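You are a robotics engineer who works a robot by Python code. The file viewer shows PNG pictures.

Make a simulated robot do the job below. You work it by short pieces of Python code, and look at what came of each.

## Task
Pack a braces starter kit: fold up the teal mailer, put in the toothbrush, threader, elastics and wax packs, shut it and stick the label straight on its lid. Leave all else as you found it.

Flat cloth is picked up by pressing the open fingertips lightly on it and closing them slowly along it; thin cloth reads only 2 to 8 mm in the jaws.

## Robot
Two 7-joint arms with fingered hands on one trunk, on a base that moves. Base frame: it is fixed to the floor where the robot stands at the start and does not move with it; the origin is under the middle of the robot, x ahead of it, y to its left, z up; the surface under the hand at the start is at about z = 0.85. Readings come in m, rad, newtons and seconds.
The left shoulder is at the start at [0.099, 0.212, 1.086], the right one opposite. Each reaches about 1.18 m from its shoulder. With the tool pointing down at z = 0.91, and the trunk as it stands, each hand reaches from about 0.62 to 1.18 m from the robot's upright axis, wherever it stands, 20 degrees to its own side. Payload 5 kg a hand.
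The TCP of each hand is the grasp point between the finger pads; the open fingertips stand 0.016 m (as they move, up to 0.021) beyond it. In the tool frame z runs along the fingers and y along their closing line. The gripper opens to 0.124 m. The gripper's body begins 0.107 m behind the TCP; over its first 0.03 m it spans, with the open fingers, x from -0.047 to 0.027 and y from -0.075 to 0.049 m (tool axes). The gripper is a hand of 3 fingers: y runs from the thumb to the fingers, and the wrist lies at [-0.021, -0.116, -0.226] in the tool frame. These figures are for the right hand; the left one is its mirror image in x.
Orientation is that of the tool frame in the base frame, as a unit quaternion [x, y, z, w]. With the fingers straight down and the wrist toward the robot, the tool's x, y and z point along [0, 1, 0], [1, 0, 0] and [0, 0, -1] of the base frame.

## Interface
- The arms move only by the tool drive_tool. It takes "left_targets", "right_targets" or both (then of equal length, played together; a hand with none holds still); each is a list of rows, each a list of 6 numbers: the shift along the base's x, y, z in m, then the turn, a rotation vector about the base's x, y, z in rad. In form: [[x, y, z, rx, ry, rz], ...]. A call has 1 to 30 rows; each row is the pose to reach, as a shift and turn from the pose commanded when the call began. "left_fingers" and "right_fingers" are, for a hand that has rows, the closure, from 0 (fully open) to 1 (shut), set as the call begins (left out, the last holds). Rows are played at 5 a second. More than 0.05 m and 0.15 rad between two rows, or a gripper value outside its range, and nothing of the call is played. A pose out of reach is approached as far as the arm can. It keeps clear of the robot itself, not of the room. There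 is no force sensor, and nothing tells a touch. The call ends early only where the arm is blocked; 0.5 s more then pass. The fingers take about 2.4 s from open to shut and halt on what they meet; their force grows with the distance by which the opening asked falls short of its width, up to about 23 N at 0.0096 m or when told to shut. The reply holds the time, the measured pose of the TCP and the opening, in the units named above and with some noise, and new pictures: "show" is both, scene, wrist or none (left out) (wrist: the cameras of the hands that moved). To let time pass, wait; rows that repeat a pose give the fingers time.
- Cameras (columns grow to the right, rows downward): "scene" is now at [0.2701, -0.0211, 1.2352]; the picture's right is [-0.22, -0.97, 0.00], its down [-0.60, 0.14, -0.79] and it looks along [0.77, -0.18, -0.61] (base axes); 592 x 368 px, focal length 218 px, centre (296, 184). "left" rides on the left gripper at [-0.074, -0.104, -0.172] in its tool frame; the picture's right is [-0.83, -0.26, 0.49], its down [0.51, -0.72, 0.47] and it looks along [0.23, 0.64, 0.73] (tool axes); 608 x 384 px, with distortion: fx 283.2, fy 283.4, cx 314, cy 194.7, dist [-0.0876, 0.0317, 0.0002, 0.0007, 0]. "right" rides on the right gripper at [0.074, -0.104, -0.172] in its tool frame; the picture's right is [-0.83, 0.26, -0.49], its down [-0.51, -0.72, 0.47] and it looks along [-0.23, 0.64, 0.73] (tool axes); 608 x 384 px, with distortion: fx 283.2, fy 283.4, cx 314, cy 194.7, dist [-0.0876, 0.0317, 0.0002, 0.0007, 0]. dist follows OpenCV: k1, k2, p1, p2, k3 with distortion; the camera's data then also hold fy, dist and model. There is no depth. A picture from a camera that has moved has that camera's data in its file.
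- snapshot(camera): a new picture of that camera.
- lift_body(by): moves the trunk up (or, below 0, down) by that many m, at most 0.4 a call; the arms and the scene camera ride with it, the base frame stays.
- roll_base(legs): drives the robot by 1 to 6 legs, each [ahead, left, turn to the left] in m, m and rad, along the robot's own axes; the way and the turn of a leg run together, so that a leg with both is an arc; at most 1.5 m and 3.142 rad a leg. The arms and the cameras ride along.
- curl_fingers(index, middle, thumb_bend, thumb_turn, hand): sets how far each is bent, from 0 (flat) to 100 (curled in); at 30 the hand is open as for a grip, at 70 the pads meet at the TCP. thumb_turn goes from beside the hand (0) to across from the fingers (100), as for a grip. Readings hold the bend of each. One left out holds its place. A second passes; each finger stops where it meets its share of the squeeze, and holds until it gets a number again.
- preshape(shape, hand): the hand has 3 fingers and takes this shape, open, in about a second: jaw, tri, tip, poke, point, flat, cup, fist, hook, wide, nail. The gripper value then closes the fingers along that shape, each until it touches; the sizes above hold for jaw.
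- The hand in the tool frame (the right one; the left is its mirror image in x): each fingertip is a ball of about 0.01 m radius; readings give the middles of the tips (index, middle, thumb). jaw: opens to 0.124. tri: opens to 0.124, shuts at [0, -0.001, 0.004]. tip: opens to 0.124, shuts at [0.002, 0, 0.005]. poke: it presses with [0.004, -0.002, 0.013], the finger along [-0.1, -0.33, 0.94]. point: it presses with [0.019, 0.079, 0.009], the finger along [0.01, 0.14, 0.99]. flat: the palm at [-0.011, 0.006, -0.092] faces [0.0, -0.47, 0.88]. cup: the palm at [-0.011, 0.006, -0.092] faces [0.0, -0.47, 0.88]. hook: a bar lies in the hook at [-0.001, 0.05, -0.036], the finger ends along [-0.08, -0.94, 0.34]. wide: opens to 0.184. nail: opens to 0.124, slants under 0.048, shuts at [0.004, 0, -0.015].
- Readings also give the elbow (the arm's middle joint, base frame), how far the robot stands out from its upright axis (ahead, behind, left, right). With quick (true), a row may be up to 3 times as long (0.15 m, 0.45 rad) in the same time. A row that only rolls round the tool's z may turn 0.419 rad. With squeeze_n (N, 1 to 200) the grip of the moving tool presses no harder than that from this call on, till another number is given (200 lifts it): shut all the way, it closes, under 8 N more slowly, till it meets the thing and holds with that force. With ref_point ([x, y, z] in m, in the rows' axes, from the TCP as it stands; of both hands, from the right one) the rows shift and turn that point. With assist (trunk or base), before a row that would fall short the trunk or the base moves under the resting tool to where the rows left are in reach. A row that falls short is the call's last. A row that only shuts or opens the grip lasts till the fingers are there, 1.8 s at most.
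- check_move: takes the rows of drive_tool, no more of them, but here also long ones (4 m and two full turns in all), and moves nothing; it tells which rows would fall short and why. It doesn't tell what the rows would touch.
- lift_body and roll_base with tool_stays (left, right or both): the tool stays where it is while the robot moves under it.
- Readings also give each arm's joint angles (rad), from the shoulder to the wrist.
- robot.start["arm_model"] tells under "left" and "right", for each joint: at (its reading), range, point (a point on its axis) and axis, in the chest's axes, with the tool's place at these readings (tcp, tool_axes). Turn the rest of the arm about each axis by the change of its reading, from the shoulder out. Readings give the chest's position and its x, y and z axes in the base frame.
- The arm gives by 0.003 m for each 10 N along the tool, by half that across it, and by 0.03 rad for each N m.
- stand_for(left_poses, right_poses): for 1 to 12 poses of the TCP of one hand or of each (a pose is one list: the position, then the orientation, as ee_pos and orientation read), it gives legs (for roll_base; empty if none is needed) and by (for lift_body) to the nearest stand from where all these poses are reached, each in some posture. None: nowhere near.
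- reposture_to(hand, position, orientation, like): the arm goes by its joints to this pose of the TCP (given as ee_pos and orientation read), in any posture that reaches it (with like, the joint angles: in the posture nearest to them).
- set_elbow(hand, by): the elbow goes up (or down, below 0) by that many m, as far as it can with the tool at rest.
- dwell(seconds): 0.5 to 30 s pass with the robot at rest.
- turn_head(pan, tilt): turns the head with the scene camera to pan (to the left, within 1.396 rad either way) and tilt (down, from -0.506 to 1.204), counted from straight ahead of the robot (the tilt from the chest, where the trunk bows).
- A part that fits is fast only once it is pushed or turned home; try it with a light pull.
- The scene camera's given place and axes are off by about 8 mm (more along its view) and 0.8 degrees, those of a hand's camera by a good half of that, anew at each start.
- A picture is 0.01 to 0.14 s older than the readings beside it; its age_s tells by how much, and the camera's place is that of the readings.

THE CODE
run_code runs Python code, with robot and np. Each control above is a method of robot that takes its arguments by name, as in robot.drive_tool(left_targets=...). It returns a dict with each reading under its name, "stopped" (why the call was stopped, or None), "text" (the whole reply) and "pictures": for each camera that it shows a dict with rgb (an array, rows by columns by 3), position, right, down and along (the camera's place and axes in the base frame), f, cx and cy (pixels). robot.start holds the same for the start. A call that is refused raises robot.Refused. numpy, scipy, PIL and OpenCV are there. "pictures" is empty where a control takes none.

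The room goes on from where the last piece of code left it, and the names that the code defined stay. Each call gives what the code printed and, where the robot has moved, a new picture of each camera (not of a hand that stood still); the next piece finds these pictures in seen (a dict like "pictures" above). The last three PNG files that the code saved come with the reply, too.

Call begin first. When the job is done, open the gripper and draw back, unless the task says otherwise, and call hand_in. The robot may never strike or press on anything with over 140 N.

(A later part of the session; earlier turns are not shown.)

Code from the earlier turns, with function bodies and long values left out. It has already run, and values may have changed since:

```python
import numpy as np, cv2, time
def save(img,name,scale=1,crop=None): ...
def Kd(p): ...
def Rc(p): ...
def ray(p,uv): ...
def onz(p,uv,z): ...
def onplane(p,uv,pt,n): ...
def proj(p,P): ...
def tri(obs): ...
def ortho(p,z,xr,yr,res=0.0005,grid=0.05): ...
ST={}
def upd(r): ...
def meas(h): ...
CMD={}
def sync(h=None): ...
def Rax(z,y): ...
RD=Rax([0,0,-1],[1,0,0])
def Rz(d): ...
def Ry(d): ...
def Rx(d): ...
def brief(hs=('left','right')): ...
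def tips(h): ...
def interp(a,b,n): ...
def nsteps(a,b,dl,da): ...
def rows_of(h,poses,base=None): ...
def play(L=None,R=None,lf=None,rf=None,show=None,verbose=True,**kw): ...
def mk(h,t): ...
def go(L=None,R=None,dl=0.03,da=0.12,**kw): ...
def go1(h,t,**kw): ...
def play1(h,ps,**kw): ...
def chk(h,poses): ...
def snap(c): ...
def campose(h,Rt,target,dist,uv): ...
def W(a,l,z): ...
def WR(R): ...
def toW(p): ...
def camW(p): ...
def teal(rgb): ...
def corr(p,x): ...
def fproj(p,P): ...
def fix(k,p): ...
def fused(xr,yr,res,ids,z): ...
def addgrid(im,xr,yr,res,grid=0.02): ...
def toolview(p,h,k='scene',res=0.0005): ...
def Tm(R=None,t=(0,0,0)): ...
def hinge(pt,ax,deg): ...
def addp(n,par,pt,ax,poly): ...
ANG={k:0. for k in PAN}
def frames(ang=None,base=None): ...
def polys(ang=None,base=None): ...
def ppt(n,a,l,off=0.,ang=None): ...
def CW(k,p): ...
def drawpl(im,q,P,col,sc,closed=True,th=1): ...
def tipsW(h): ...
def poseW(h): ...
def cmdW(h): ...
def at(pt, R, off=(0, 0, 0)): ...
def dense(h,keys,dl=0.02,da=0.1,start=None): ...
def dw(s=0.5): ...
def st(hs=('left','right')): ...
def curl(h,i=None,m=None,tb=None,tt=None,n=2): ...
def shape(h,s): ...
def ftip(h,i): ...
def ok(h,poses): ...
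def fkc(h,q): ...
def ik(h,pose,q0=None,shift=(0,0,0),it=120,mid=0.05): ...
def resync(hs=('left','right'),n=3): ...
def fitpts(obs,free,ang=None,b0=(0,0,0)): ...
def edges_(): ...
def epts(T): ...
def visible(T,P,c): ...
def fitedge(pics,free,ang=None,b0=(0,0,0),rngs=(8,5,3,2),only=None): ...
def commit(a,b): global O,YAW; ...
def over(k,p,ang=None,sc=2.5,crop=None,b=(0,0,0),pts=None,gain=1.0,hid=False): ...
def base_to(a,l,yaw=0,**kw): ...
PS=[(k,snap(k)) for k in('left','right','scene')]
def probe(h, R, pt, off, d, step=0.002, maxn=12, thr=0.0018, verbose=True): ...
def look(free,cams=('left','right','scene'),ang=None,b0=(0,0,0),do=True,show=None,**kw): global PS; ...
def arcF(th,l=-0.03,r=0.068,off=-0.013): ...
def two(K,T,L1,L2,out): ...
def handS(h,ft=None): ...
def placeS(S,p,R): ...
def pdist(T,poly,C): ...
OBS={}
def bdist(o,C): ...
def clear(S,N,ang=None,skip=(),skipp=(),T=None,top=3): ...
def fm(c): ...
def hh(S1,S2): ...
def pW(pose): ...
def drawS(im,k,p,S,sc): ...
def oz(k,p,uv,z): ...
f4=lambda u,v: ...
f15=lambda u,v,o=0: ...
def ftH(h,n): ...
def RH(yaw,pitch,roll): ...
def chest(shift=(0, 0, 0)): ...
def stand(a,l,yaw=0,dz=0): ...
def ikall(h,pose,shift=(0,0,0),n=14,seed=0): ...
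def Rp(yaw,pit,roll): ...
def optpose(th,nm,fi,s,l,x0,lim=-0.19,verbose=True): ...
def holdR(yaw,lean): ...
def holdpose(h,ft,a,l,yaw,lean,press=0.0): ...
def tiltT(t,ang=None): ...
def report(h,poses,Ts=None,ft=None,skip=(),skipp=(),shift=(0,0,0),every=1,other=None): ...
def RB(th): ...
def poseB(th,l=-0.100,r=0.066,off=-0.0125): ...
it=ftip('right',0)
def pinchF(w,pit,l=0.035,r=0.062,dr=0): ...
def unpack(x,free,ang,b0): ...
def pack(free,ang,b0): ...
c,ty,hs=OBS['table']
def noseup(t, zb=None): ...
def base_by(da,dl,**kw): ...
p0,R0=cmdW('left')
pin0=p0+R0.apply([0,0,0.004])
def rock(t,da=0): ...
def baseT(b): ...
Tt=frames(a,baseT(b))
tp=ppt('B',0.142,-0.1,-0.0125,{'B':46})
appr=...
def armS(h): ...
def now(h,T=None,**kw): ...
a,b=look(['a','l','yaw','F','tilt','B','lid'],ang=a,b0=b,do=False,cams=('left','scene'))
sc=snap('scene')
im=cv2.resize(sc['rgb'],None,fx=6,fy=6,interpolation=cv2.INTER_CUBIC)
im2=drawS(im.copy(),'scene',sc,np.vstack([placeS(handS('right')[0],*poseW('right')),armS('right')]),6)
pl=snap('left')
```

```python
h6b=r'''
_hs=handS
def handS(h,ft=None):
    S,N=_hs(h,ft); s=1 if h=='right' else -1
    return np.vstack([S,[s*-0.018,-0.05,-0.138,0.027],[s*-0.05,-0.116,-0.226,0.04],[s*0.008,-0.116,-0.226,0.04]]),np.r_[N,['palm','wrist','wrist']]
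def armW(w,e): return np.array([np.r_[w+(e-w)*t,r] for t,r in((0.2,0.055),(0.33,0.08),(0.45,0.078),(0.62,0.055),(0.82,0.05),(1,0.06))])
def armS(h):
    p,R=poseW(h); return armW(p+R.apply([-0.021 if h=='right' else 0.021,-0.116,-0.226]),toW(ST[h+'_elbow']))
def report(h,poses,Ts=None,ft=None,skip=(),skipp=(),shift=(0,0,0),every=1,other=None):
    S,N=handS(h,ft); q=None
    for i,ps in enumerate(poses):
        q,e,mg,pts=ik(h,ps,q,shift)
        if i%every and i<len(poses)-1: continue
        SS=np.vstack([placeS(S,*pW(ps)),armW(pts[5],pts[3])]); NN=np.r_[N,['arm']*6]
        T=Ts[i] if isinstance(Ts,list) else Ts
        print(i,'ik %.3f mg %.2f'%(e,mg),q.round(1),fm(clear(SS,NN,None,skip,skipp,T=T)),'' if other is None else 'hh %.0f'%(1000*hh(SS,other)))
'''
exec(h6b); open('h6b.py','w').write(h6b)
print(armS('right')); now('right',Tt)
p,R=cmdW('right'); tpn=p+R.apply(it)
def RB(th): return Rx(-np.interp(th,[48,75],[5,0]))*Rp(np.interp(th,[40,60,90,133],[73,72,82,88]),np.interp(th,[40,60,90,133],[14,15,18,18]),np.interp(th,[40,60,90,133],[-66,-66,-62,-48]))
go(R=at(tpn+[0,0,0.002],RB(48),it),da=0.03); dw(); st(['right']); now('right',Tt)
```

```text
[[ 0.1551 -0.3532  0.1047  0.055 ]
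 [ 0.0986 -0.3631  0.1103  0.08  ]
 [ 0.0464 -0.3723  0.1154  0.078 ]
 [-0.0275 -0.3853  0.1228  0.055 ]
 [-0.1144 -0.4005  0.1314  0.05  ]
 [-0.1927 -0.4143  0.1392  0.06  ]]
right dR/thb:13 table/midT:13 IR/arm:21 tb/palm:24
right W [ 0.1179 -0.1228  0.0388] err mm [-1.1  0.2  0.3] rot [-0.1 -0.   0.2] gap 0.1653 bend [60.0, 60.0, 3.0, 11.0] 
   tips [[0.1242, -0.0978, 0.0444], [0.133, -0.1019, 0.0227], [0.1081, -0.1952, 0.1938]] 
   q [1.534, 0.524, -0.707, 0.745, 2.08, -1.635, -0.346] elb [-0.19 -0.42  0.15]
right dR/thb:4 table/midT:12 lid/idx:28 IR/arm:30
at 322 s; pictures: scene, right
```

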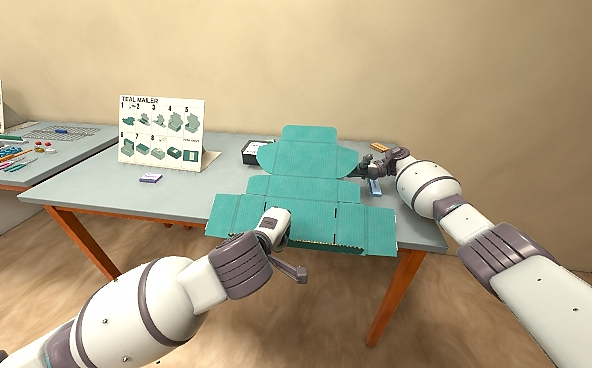

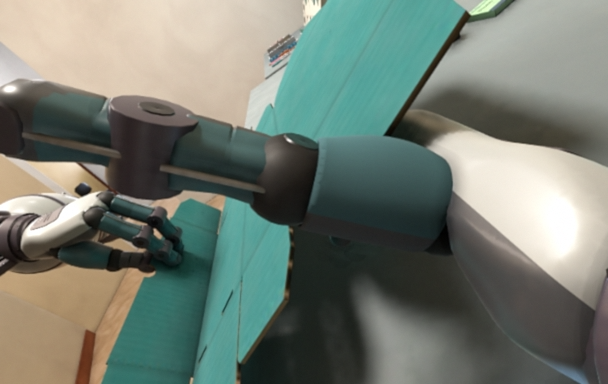

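```python
def RB(th): return Rx(-np.interp(th,[48,75],[1.5,0]))*Rp(np.interp(th,[40,60,90,133],[73,72,82,88]),np.interp(th,[40,60,90,133],[14,15,18,18]),np.interp(th,[40,60,90,133],[-66,-66,-62,-48]))
go(R=at(tpn+[0,-0.006,0.003],RB(48),it),da=0.03)
for t in(16,18,20,22,24): print(t,end=' '); now('right',tiltT(t,{'B':-2}))
def rock2(t,lift=0.003,da=-0.003): 
    c0=np.array([-0.076,0,0]); return at(c0+Ry(-t).apply(pin0-c0)+[da,0,lift],Ry(-0.6*t)*R0,(0,0,0.004))
go(L=rock2(17),dl=0.003); dw(); st()
PIV=-0.076
a,b=look(['a','l','yaw','F','tilt','B','lid','dR'],ang={'F':90,'B':0,'lid':0},b0=(0,0,0,19),do=False,cams=('left','scene'),show=['scene'],rngs=(14,8,5,3,2))
```

```text
16 right lid/idx:-12 dR/idx:-10 B/idx:-7 eBR/idx:3
18 right dR/palm:-15 lid/idx:-5 B/idx:-0 eBR/idx:7
20 right dR/palm:-16 lid/idx:4 B/idx:8 eBR/idx:13
22 right dR/palm:-6 lid/idx:12 table/midT:15 B/idx:16
24 right dR/palm:5 table/midT:15 IR/arm:19 lid/idx:21
left W [-0.0993  0.0344  0.0672] err mm [-0.8  0.8  0.8] rot [-0.3 -0.   0.3] gap 0.0003 bend [71.0, 70.0, 70.0, 100.0] 
   tips [[-0.0909, 0.0245, 0.0657], [-0.0899, 0.0502, 0.0639], [-0.1089, 0.033, 0.0616]] 
   q [1.346, 0.56, -0.984, 2.253, 0.356, -1.564, 0.946] elb [-0.46  0.41  0.08]
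right W [ 0.1182 -0.127   0.0397] err mm [-0.8  1.6  1.7] rot [-0.   0.  -0.1] gap 0.1634 bend [60.0, 60.0, 9.0, 10.0] 
   tips [[0.1247, -0.1024, 0.0468], [0.1334, -0.1053, 0.0249], [0.1068, -0.2065, 0.1912]] 
   q [1.522, 0.517, -0.675, 0.716, 2.112, -1.651, -0.386] elb [-0.19 -0.42  0.14]
edgefit {'a': -5.6, 'l': -12.1, 'yaw': 0.9, 'F': 102.4, 'tilt': 23.1, 'B': -7.8, 'lid': -0.1, 'dR': 11.8} n 685 med 0.27
at 327 s; pictures: scene, right, left, b.png
```

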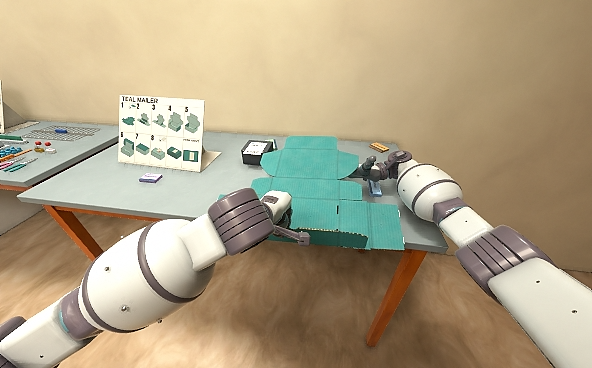

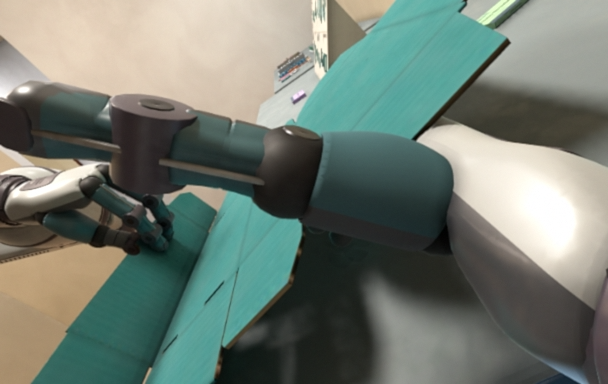

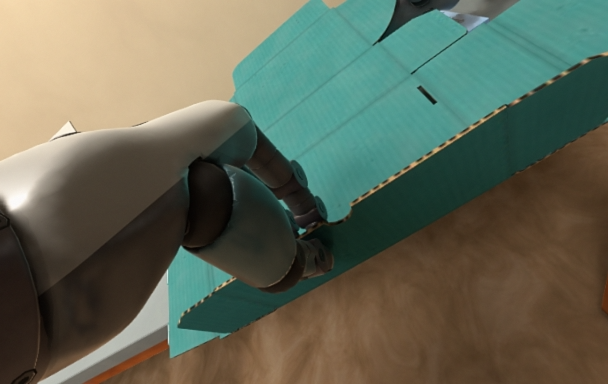

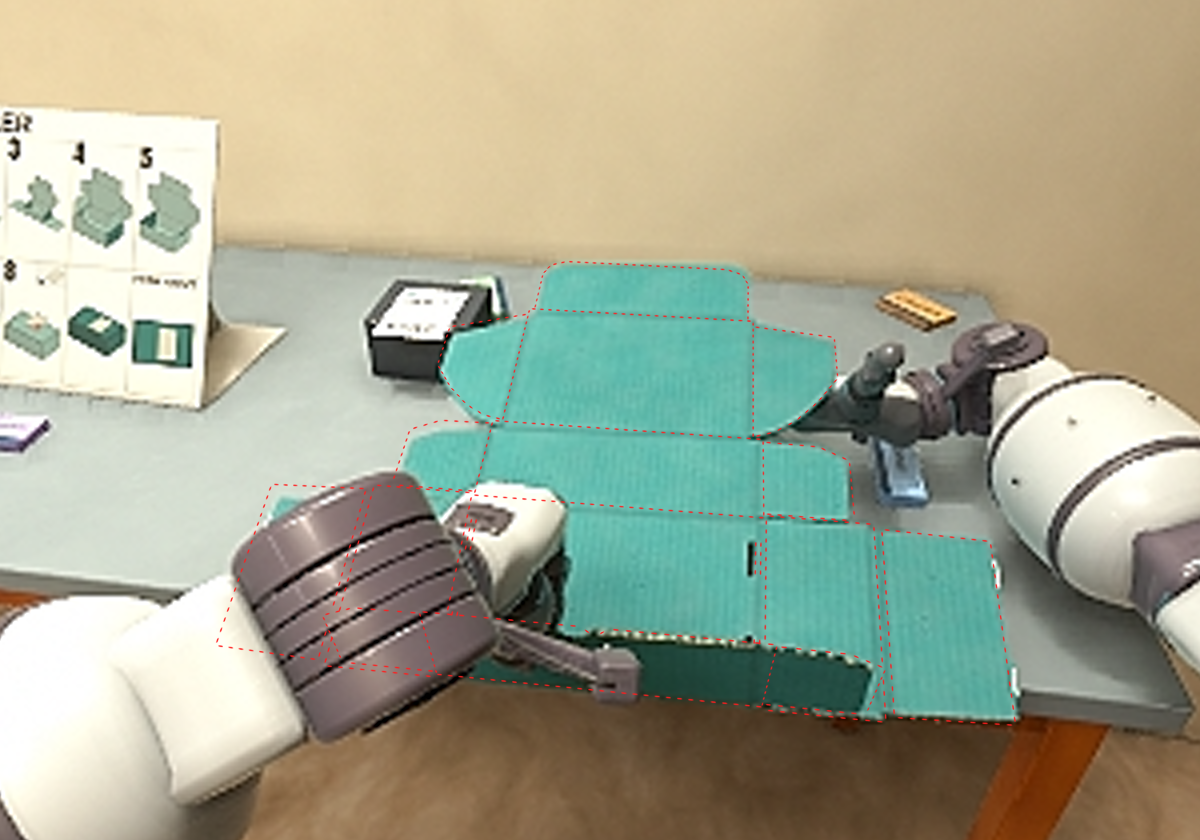

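```python
print(toW(OBS['disp'][0]),toW(OBS['label'][0]))
pL0=poseW('left')[0]
base_by(0.04,-0.018); resync(); st(['left'])
sc1=snap('scene')
base_by(0.032,-0.004); resync(); st()
d=poseW('left')[0]-pL0; print(d)
save(np.vstack([sc1['rgb'][100:280,180:480],snap('scene')['rgb'][100:280,180:480]]),'a.png',3.5)
```

```text
[0.3838 0.2383 0.0357] [0.3533 0.2397 0.0713]
base [-0.6981 -0.1334  0.    ] 14.244414158367002
left W [-0.0565  0.0139  0.0686] err mm [ 0. -0. -0.] rot [ 0.  0. -0.] gap 0.0003 bend [71.0, 70.0, 70.0, 100.0] 
   tips [[-0.0481, 0.0039, 0.0671], [-0.047, 0.0296, 0.0653], [-0.0661, 0.0125, 0.063]] 
   q [1.347, 0.559, -0.984, 2.251, 0.358, -1.564, 0.944] elb [-0.42  0.39  0.08]
base [-0.6672 -0.1362  0.    ] 14.301709937880085
left W [-0.0259  0.0096  0.0676] err mm [0. 0. 0.] rot [ 0.  0. -0.] gap 0.0003 bend [71.0, 70.0, 70.0, 100.0] 
   tips [[-0.0185, 0.0025, 0.0654], [-0.0171, 0.0241, 0.066], [-0.0351, 0.0093, 0.0625]] 
   q [1.347, 0.56, -0.984, 2.251, 0.358, -1.562, 0.942] elb [-0.38  0.39  0.08]
right W [ 0.1915 -0.1524  0.0386] err mm [ 0.  0. -0.] rot [ 0. -0.  0.] gap 0.1635 bend [60.0, 60.0, 8.0, 10.0] 
   tips [[0.198, -0.1278, 0.0457], [0.2068, -0.1307, 0.0238], [0.1802, -0.2319, 0.1901]] 
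   q [1.522, 0.517, -0.675, 0.716, 2.112, -1.653, -0.386] elb [-0.12 -0.44  0.14]
[ 0.0734 -0.0248  0.0004]
at 334 s; pictures: scene, right, left, a.png
```

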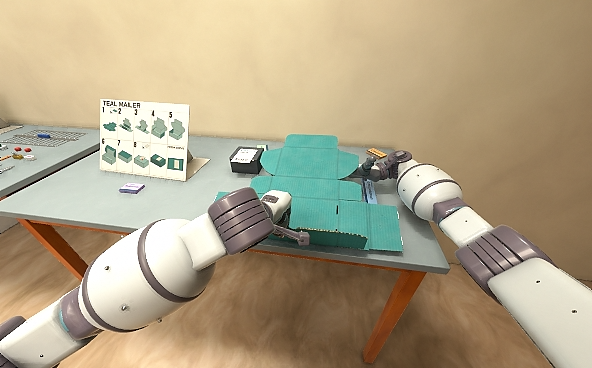

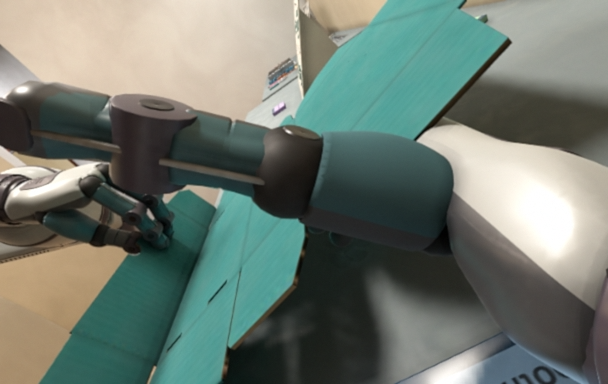

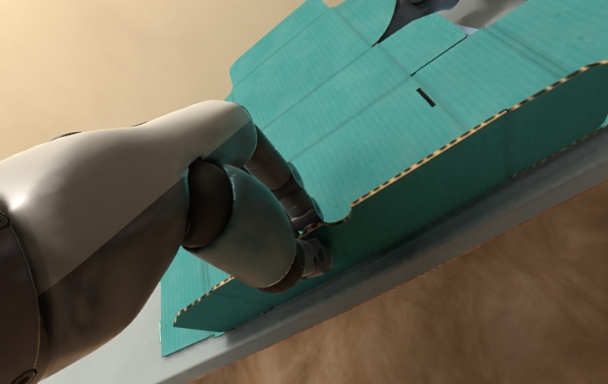

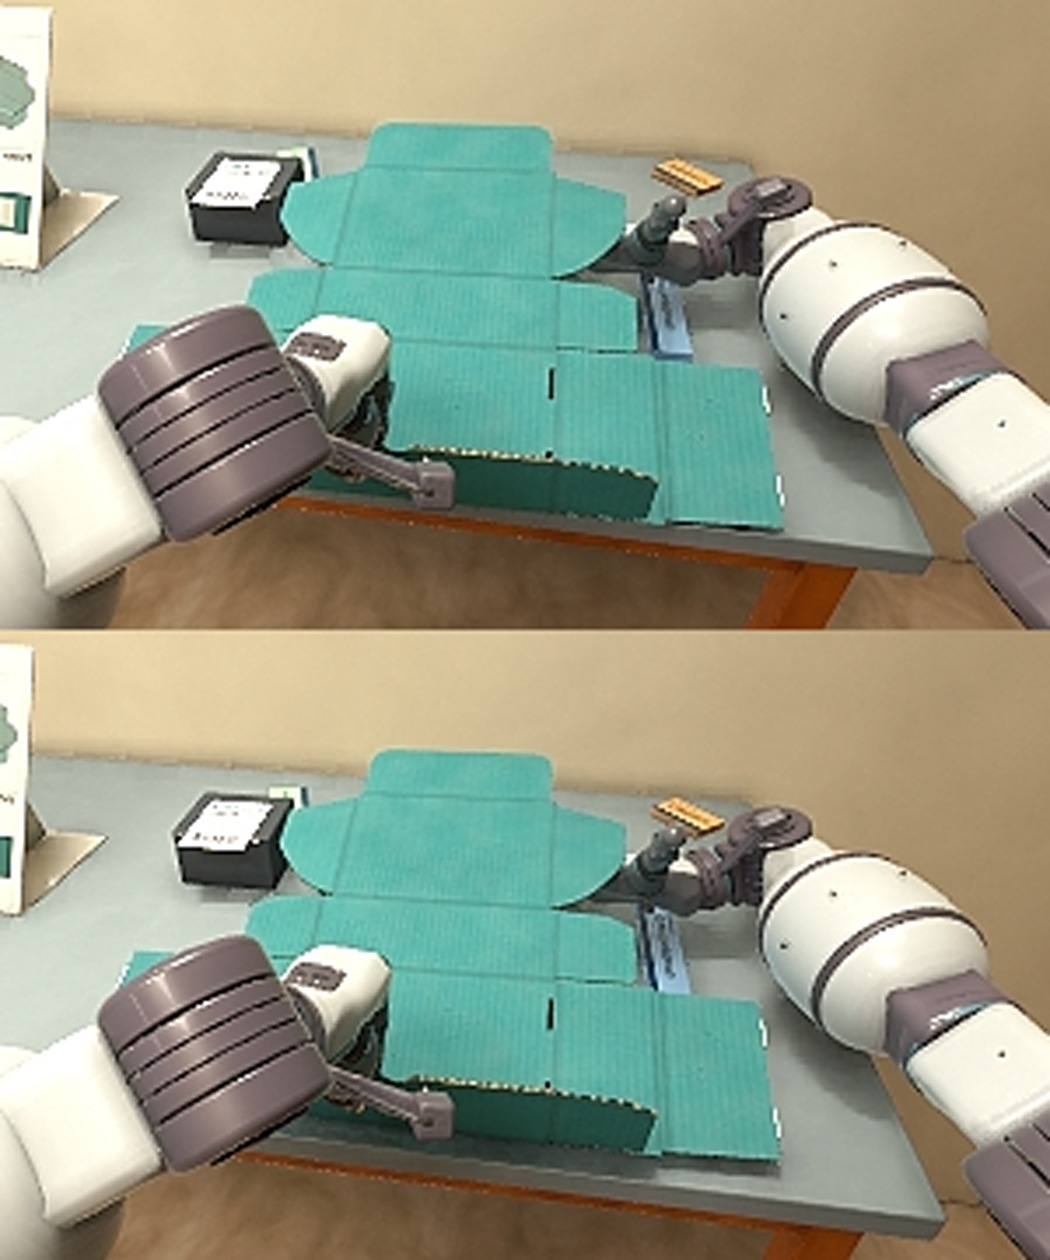

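```python
pl,Rl=cmdW('left'); pr,Rr=cmdW('right')
go(L=at(pl+[-0.008,0,-0.003],Rl),R=at(pr+[-0.008,0,0],Rr),dl=0.003); dw()
play(L=[CMD['left']]*2,lf=0.75); dw()
pl,Rl=cmdW('left'); go(L=at(pl+Rl.apply([0,0,-0.06]),Rl),dl=0.015)
go(L=at((0.02,0.12,0.22),Rz(-50)*RD))
a,b=look(['a','l','yaw','F','tilt','B','lid','dR'],ang={'F':88,'B':0,'lid':0,'dR':10},b0=(0.063,-0.025,0,19),do=False,cams=('left','scene'),show=['scene','left'],rngs=(16,10,5,3,2))
```

```text
edgefit {'a': 49.5, 'l': -25.8, 'yaw': -0.6, 'F': 99.6, 'tilt': 22.8, 'B': -2.0, 'lid': -2.8, 'dR': 0.1} n 925 med 0.32
at 341 s; pictures: scene, right, left, a.png, b.png
```

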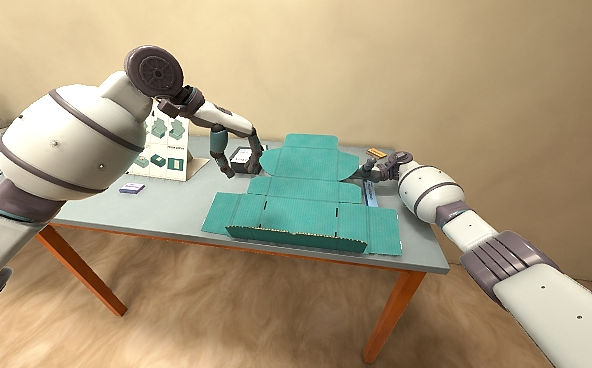

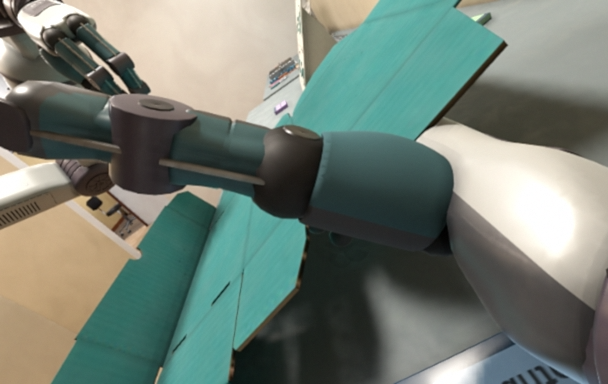

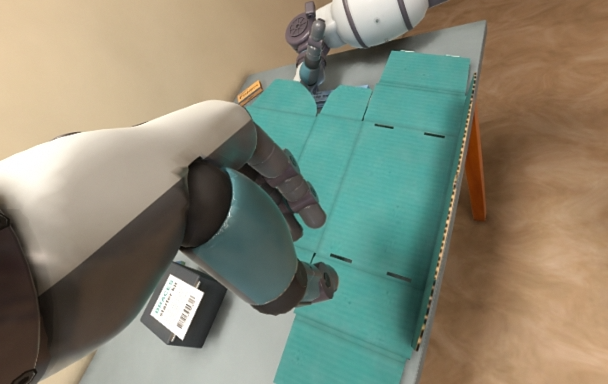

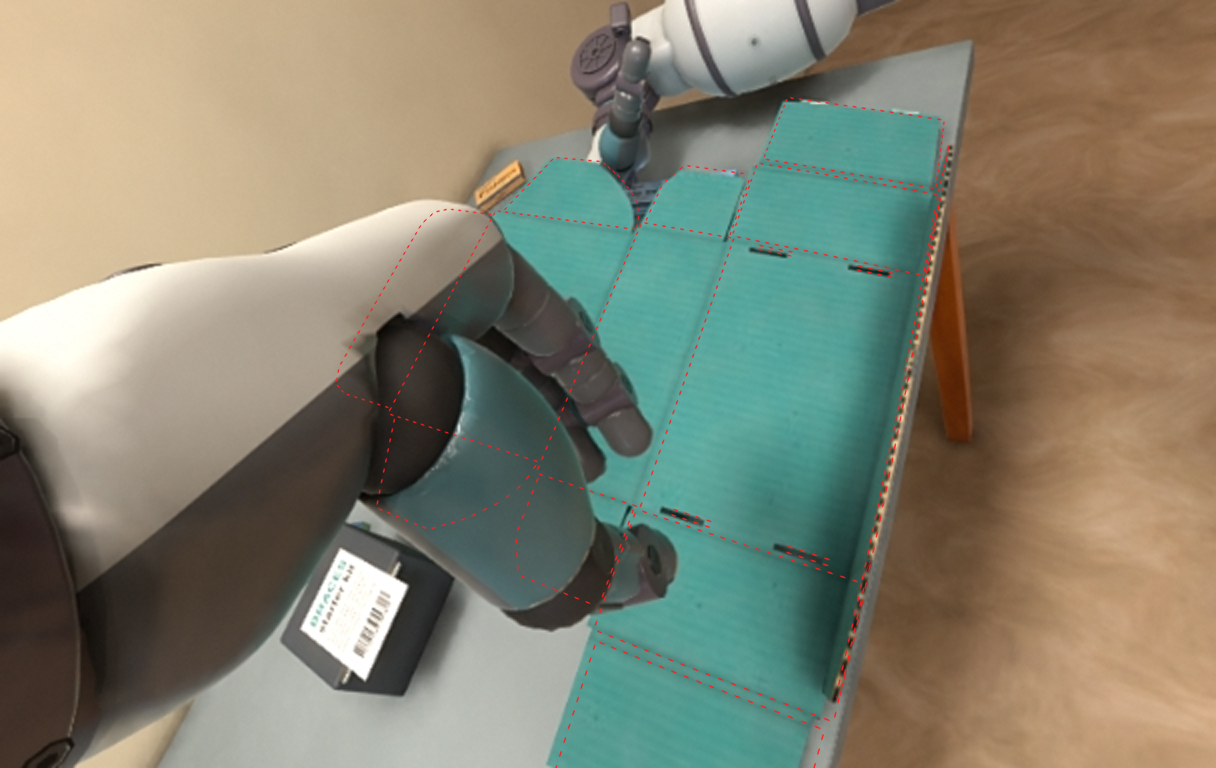

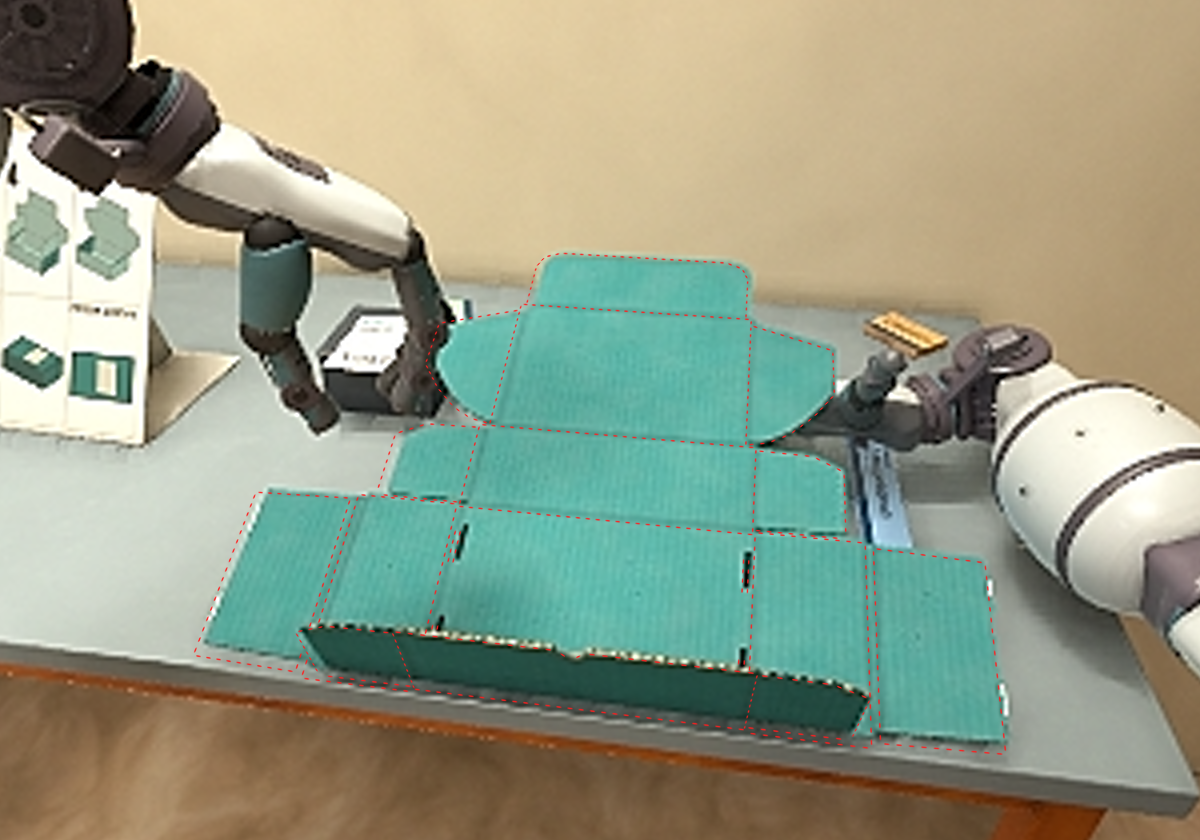

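```python
def U2(u,v): return ((u+.5)/2-.5,(v+.5)/2-.5)
def U4(u,v): return ((u+.5)/4-.5+150,(v+.5)/4-.5+70)
pl=PS[0][1]; sc=PS[1][1]
ob=[('left',pl,'base',(.04,.1145),U2(681,516)),('left',pl,'base',(-.04,.1145),U2(799,553)),('left',pl,'base',(.04,-.1145),U2(768,252)),('left',pl,'base',(-.04,-.1145),U2(870,270)),
 ('scene',sc,'IL',(-.071,.2925),U4(205,643)),('scene',sc,'IR',(-.071,-.2925),U4(1005,741)),('scene',sc,'IL',(.071,.2925),U4(268,490)),('scene',sc,'IR',(.071,-.2925),U4(985,562)),('scene',sc,'F',(-.150,0),U4(575,658))]
a,b=fitpts(ob,['a','l','yaw','tilt','F'],{'F':88},(0.06,-0.025,0,18))
a,b=fitedge(PS,['a','l','yaw','F','tilt','B','lid','dR'],a,b,rngs=(5,3,2))
save(over('scene',sc,a,b=b,sc=4,crop=(150,70,450,280)),'a.png'); tilt=b[3]; commit(a,b)
e=[toW(c+Rz(ty).apply([-0.35,y,0.015])) for y in(-0.72,-0.3,0)]; print(e, toW(OBS['tb'][0])); st(['right'])
```

```text
fit {'a': 55.8, 'l': -27.5, 'yaw': -1.0, 'tilt': 20.6, 'F': 93.5} res 1.9
edgefit {'a': 56.1, 'l': -27.4, 'yaw': -1.0, 'F': 92.6, 'tilt': 20.4, 'B': 1.2, 'lid': -3.0, 'dR': 1.5} n 1024 med 0.26
O [ 0.6652 -0.1433  0.85  ] YAW -11.82 {'F': 92.6, 'B': 1.2, 'lid': -3.0, 'dR': 1.5}
[array([-0.0834, -0.4084,  0.    ]), array([-0.0855,  0.0116,  0.    ]), array([-0.087 ,  0.3116,  0.    ])] [ 0.1991 -0.2312  0.01  ]
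right W [ 0.1301 -0.1218  0.0391] err mm [0.5 0.9 0.5] rot [0. 0. 0.] gap 0.1631 bend [60.0, 60.0, 8.0, 10.0] 
   tips [[0.1362, -0.0971, 0.0462], [0.145, -0.0998, 0.0243], [0.1195, -0.2018, 0.1904]] 
   q [1.496, 0.534, -0.667, 0.77, 2.115, -1.635, -0.367] elb [-0.18 -0.43  0.14]
at 341 s; pictures: a.png
```

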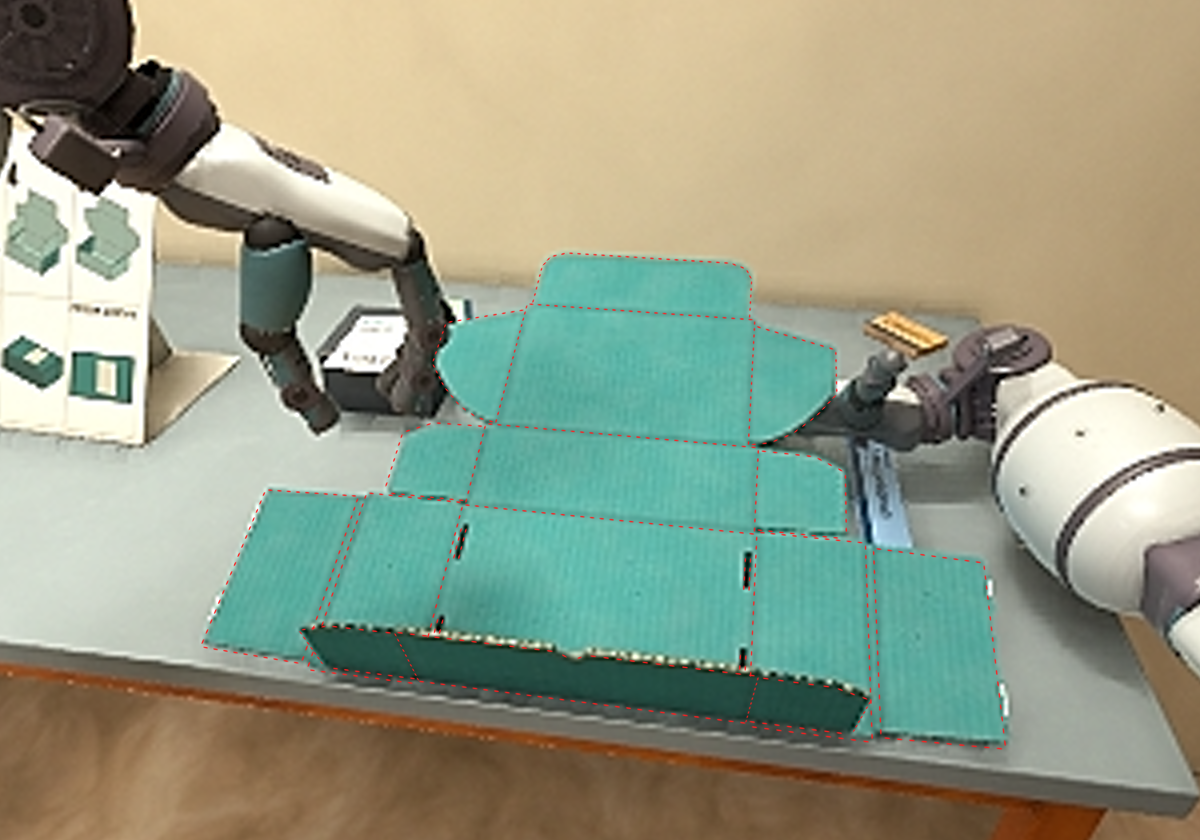

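```python
ANG.update(B=0,lid=0,dR=0)
go(R=at(ppt('B',0.076+0.064,-0.1,-0.0125,{'B':50}),RB(50),it),dl=0.004)
shape('left','wide'); dw(); ftw=np.array(ST['left_fingertips']); print(ftw)
hp,hR=holdpose('left',ftw,0.0,-0.03,-88,26)
keys=[at(hp+[-0.03,0.0,0.14],hR),at(hp+[-0.012,0,0.05],hR)]
report('left',keys,tiltT(20)); print(ok('left',keys+[at(hp,hR)]))
play(L=dense('left',keys,dl=0.025)); now('left',tiltT(20))
play(L=[at(hp+[-0.008*z/0.03,0,z],hR) for z in np.arange(0.04,0.012,-0.003)]); dw(); st()
a,b=look(['a','l','yaw','tilt','B','lid','dR'],ang={'B':20,'lid':2,'dR':5},b0=(0,0,0,10),do=False,cams=('left','scene'),show=['scene','left'],rngs=(12,8,5,3,2))
```

```text
[[-0.0083  0.1002 -0.0191]
 [ 0.0156  0.1019 -0.0181]
 [-0.0003 -0.1039 -0.0203]]
0 ik 0.000 mg 0.62 [ 1.6  0.4 -0.9  1.9  1.3 -1.3 -0.7] F/thbT:90 eFR/idxT:91 eFL/thbT:101 
1 ik 0.000 mg 0.69 [ 1.5  0.4 -1.   1.8  1.2 -1.2 -0.8] SR/idxT:25 base/thbT:25 SL/thbT:49 
every row is in reach
left base/thbT:25 SR/idxT:26 B/midT:50 SL/thbT:50
left W [ 0.0097 -0.0313  0.0138] err mm [0.7 0.5 2.8] rot [-0.   0.1  0.2] gap 0.1833 bend [14.0, 16.0, 0.0, 100.0] 
   tips [[-0.0017, -0.1324, 0.0295], [0.0198, -0.1323, 0.0393], [-0.0026, 0.0712, 0.0287]] 
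   q [1.44, 0.438, -0.986, 1.777, 1.19, -1.138, -0.89] elb [-0.39  0.37  0.1 ]
right W [ 0.1194 -0.1243  0.0359] err mm [-0.8  0.2  0.6] rot [0.1 0.3 0.1] gap 0.1632 bend [60.0, 60.0, 7.0, 10.0] 
   tips [[0.1259, -0.0998, 0.0431], [0.1346, -0.1025, 0.0211], [0.108, -0.2048, 0.1868]] 
   q [1.452, 0.56, -0.653, 0.846, 2.124, -1.599, -0.333] elb [-0.19 -0.44  0.12]
edgefit {'a': -11.0, 'l': 2.7, 'yaw': -1.3, 'tilt': 11.8, 'B': 15.7, 'lid': -1.4, 'dR': 9.2} n 566 med 0.25
at 349 s; pictures: scene, right, left, a.png, b.png
```

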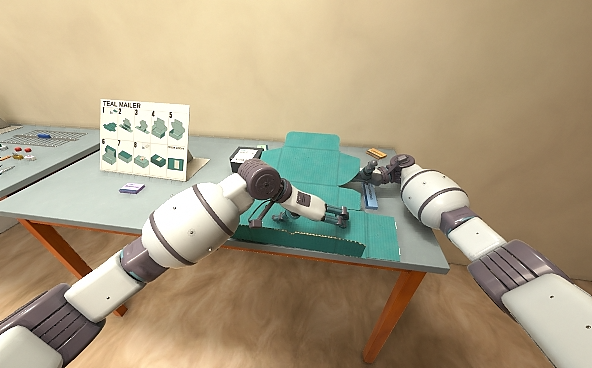

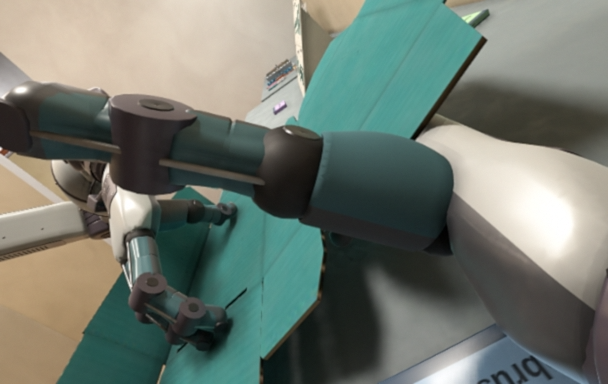

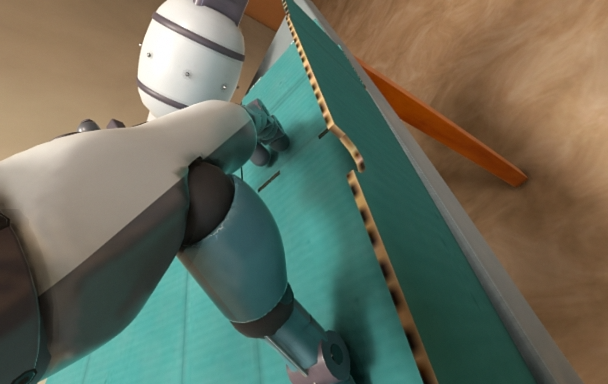

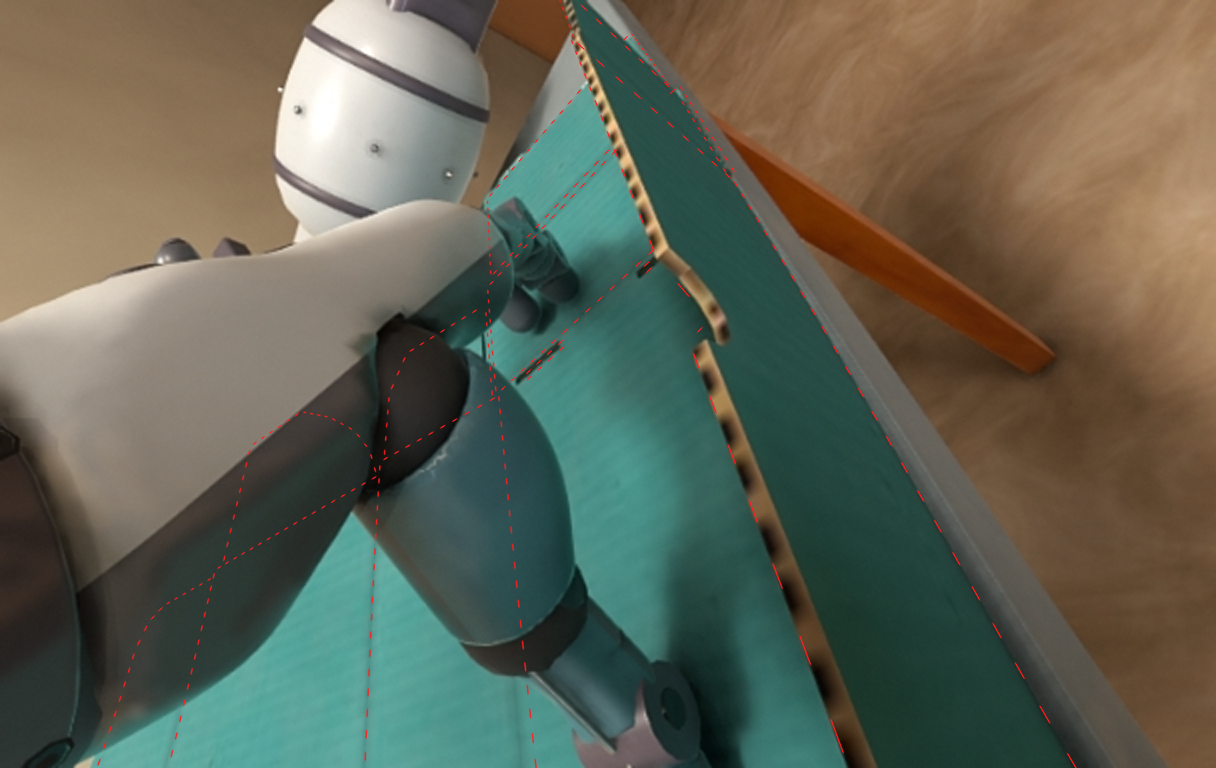

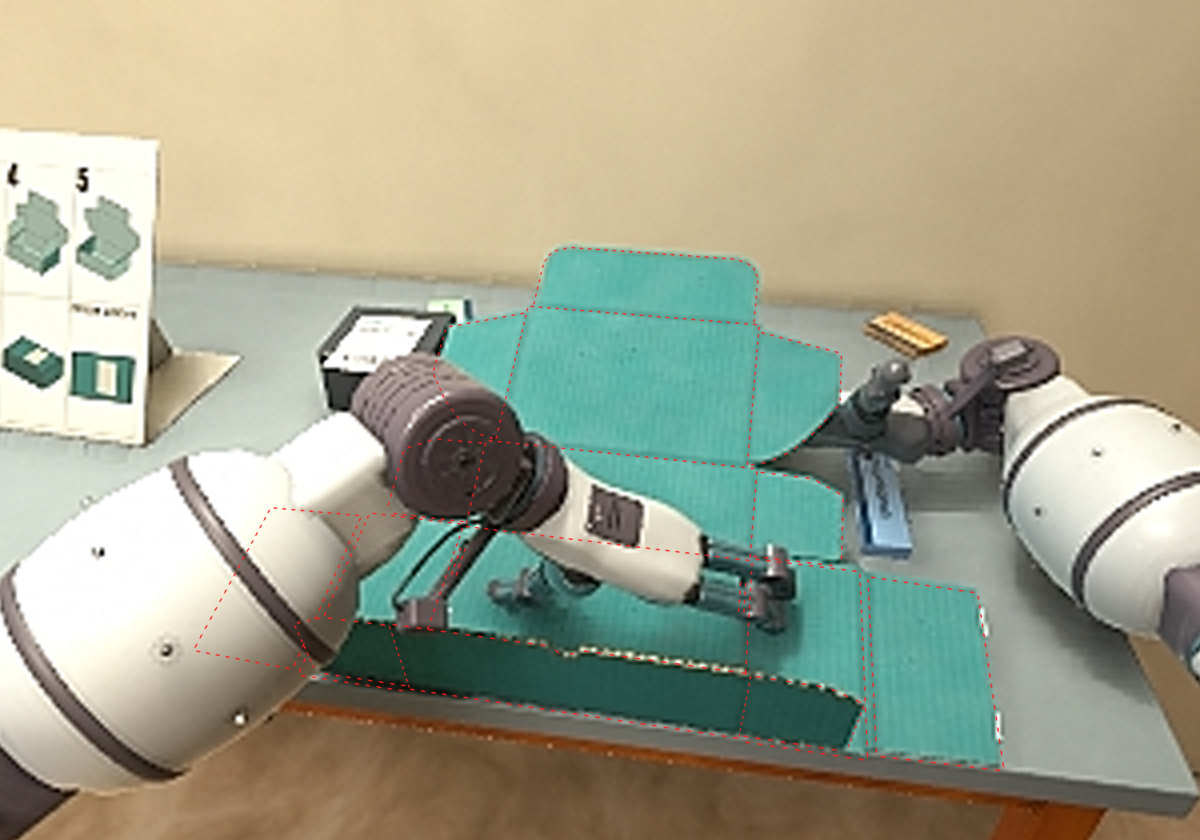

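```python
play(L=[at(hp+[0,0,z],hR) for z in np.arange(0.010,-0.0065,-0.002)]); dw(); st()
a,b=look(['a','l','yaw','tilt','B','lid','dR'],ang={'B':40,'lid':0,'dR':5},b0=(-0.013,0.003,-1.5,0),do=False,cams=('left','scene'),show=['scene','left'],rngs=(12,8,5,3,2))
```

```text
left W [ 0.013  -0.0326 -0.0009] err mm [ 0.4 -0.8  7.1] rot [0.1 0.3 0.4] gap 0.1835 bend [14.0, 16.0, 0.0, 100.0] 
   tips [[0.0012, -0.1348, 0.0154], [0.0234, -0.1336, 0.0242], [0.0004, 0.0698, 0.0144]] 
   q [1.426, 0.433, -0.993, 1.758, 1.183, -1.121, -0.908] elb [-0.39  0.37  0.09]
right W [ 0.1191 -0.1242  0.0354] err mm [-1.1  0.3  0.1] rot [-0.2  0.1  0.1] gap 0.1649 bend [59.0, 60.0, 7.0, 10.0] 
   tips [[0.1273, -0.0979, 0.0426], [0.1343, -0.1025, 0.0206], [0.108, -0.2049, 0.1857]] 
   q [1.452, 0.562, -0.653, 0.85, 2.122, -1.597, -0.333] elb [-0.19 -0.44  0.12]
edgefit {'a': -12.4, 'l': 3.1, 'yaw': -1.3, 'tilt': 4.4, 'B': 30.1, 'lid': 2.0, 'dR': 7.4} n 510 med 0.26
at 352 s; pictures: scene, left, a.png, b.png
```

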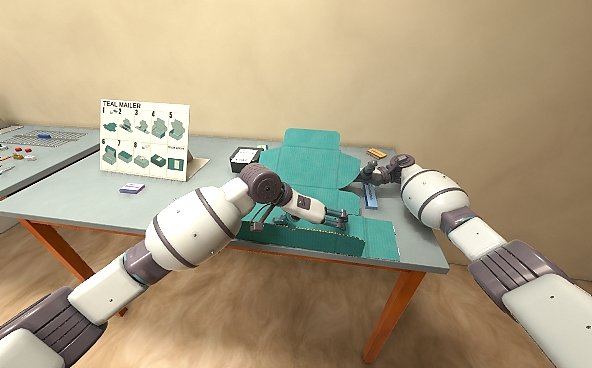

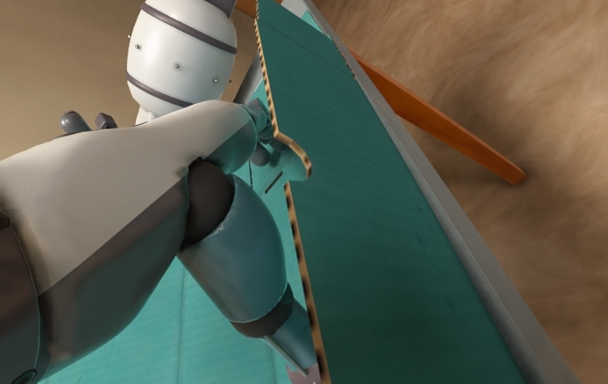

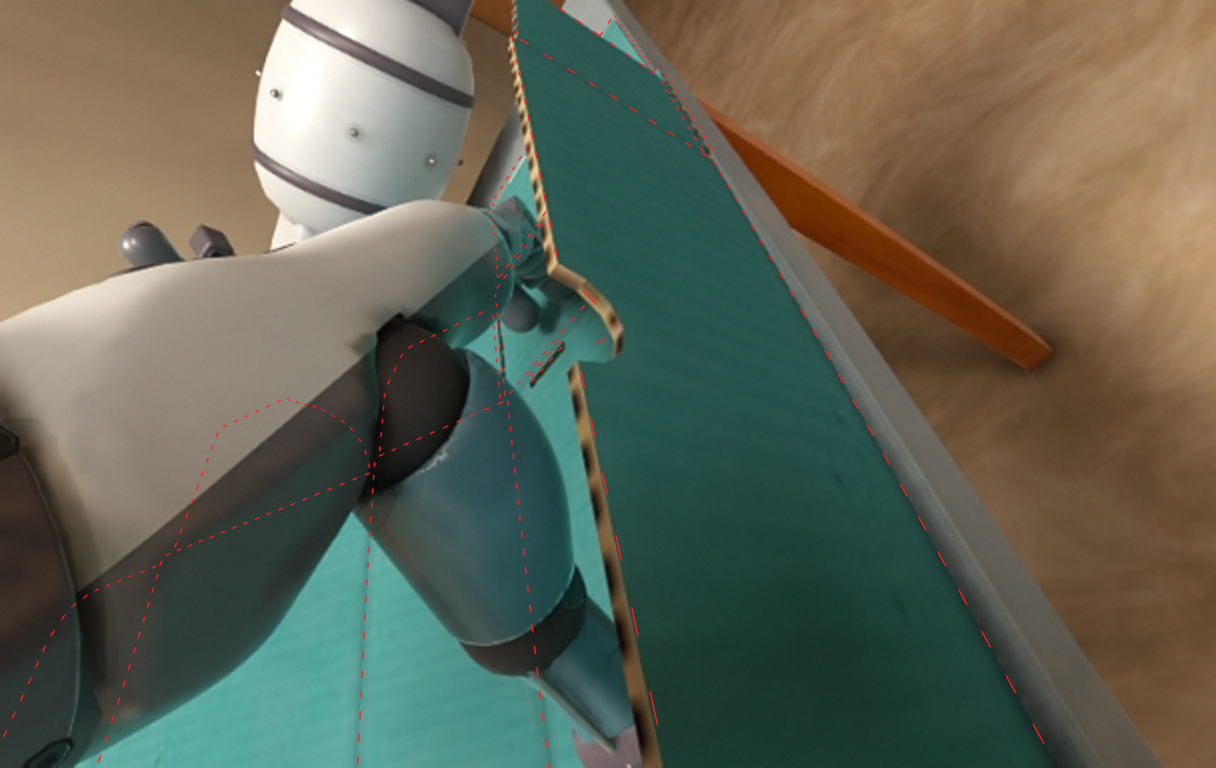

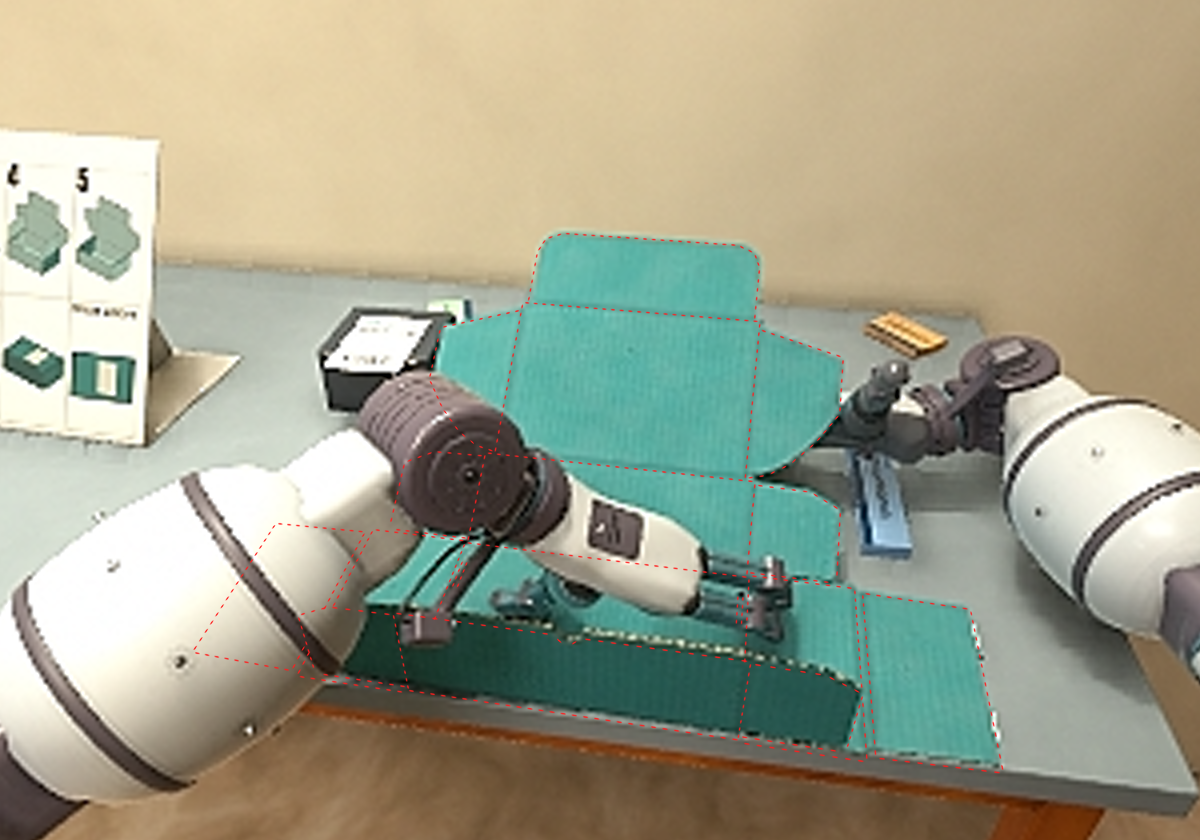

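```python
a,b=fitedge(PS,['a','l','yaw','tilt','F','B','lid','dR'],dict(a,F=90,B=36),(b[0],b[1],b[2],1),rngs=(6,4,3,2)); commit(a,b); st(['right'])
print(ok('right',[poseB(t) for t in(50,80,113)]))
report('right',[poseB(t) for t in(50,65,80,100,113)],[frames({'B':t,'dR':0,'lid':0}) for t in(50,65,80,100,113)],skip=('idxT',))
play(R=[poseB(t,r=np.interp(t,[45,65],[0.072,0.066])) for t in np.arange(46,83,4)]); dw(); st()
a,b=look(['a','l','yaw','tilt','F','B','lid','dR'],ang={'B':80,'lid':0,'dR':2},do=False,cams=('left','scene'),show=['scene'],rngs=(12,8,5,3,2))
```

```text
edgefit {'a': -12.4, 'l': 3.2, 'yaw': -1.3, 'tilt': 4.3, 'F': 92.5, 'B': 30.3, 'lid': 1.8, 'dR': 7.2} n 515 med 0.22
O [ 0.6536 -0.1376  0.85  ] YAW -13.14 {'F': 92.5, 'B': 30.3, 'lid': 1.8, 'dR': 7.2}
right W [ 0.1344 -0.1243  0.0354] err mm [-1.1  0.3  0.1] rot [-0.2  0.1  0.1] gap 0.1649 bend [59.0, 60.0, 7.0, 10.0] 
   tips [[0.1421, -0.0978, 0.0426], [0.1492, -0.1022, 0.0206], [0.1253, -0.2053, 0.1857]] 
   q [1.452, 0.562, -0.653, 0.85, 2.122, -1.597, -0.333] elb [-0.17 -0.45  0.12]
every row is in reach
0 ik 0.000 mg 0.47 [ 1.4  0.6 -0.6  1.   2.1 -1.5 -0.3] B/idx:7 lid/idx:7 dR/thb:9 
1 ik 0.000 mg 0.49 [ 1.4  0.6 -0.6  1.   2.2 -1.5 -0.3] B/idx:9 dR/thb:10 lid/idx:10 
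2 ik 0.000 mg 0.45 [ 1.4  0.6 -0.6  1.1  2.2 -1.6 -0.3] B/idx:11 lid/idx:13 dR/thb:13 
3 ik 0.000 mg 0.44 [ 1.4  0.6 -0.6  1.1  2.1 -1.6 -0.3] B/midT:8 eBR/midT:15 lid/idx:16 
4 ik 0.000 mg 0.45 [ 1.3  0.7 -0.6  1.2  2.1 -1.6 -0.4] B/midT:5 eBR/midT:13 lid/idx:17 
left W [ 0.026  -0.0332 -0.0023] err mm [0.2 1.2 5.7] rot [0.3 0.3 0.2] gap 0.1829 bend [15.0, 16.0, 0.0, 100.0] 
   tips [[0.0172, -0.1347, 0.0135], [0.0384, -0.1341, 0.0225], [0.0118, 0.0684, 0.0127]] 
   q [1.424, 0.433, -0.995, 1.754, 1.183, -1.119, -0.913] elb [-0.39  0.35  0.09]
right W [ 0.0947 -0.1257  0.0595] err mm [ 1.3 -1.1  2.7] rot [ 0.2  0.2 -0.2] gap 0.162 bend [61.0, 60.0, 7.0, 10.0] 
   tips [[0.0976, -0.1014, 0.0689], [0.1091, -0.1024, 0.0463], [0.0821, -0.2132, 0.2059]] 
   q [1.368, 0.623, -0.606, 1.065, 2.149, -1.562, -0.302] elb [-0.19 -0.49  0.11]
edgefit {'a': 0.3, 'l': -2.3, 'yaw': -1.1, 'tilt': -0.2, 'F': 90.6, 'B': 83.9, 'lid': 2.9, 'dR': 2.3} n 519 med 0.28
at 355 s; pictures: scene, right, left, b.png
```

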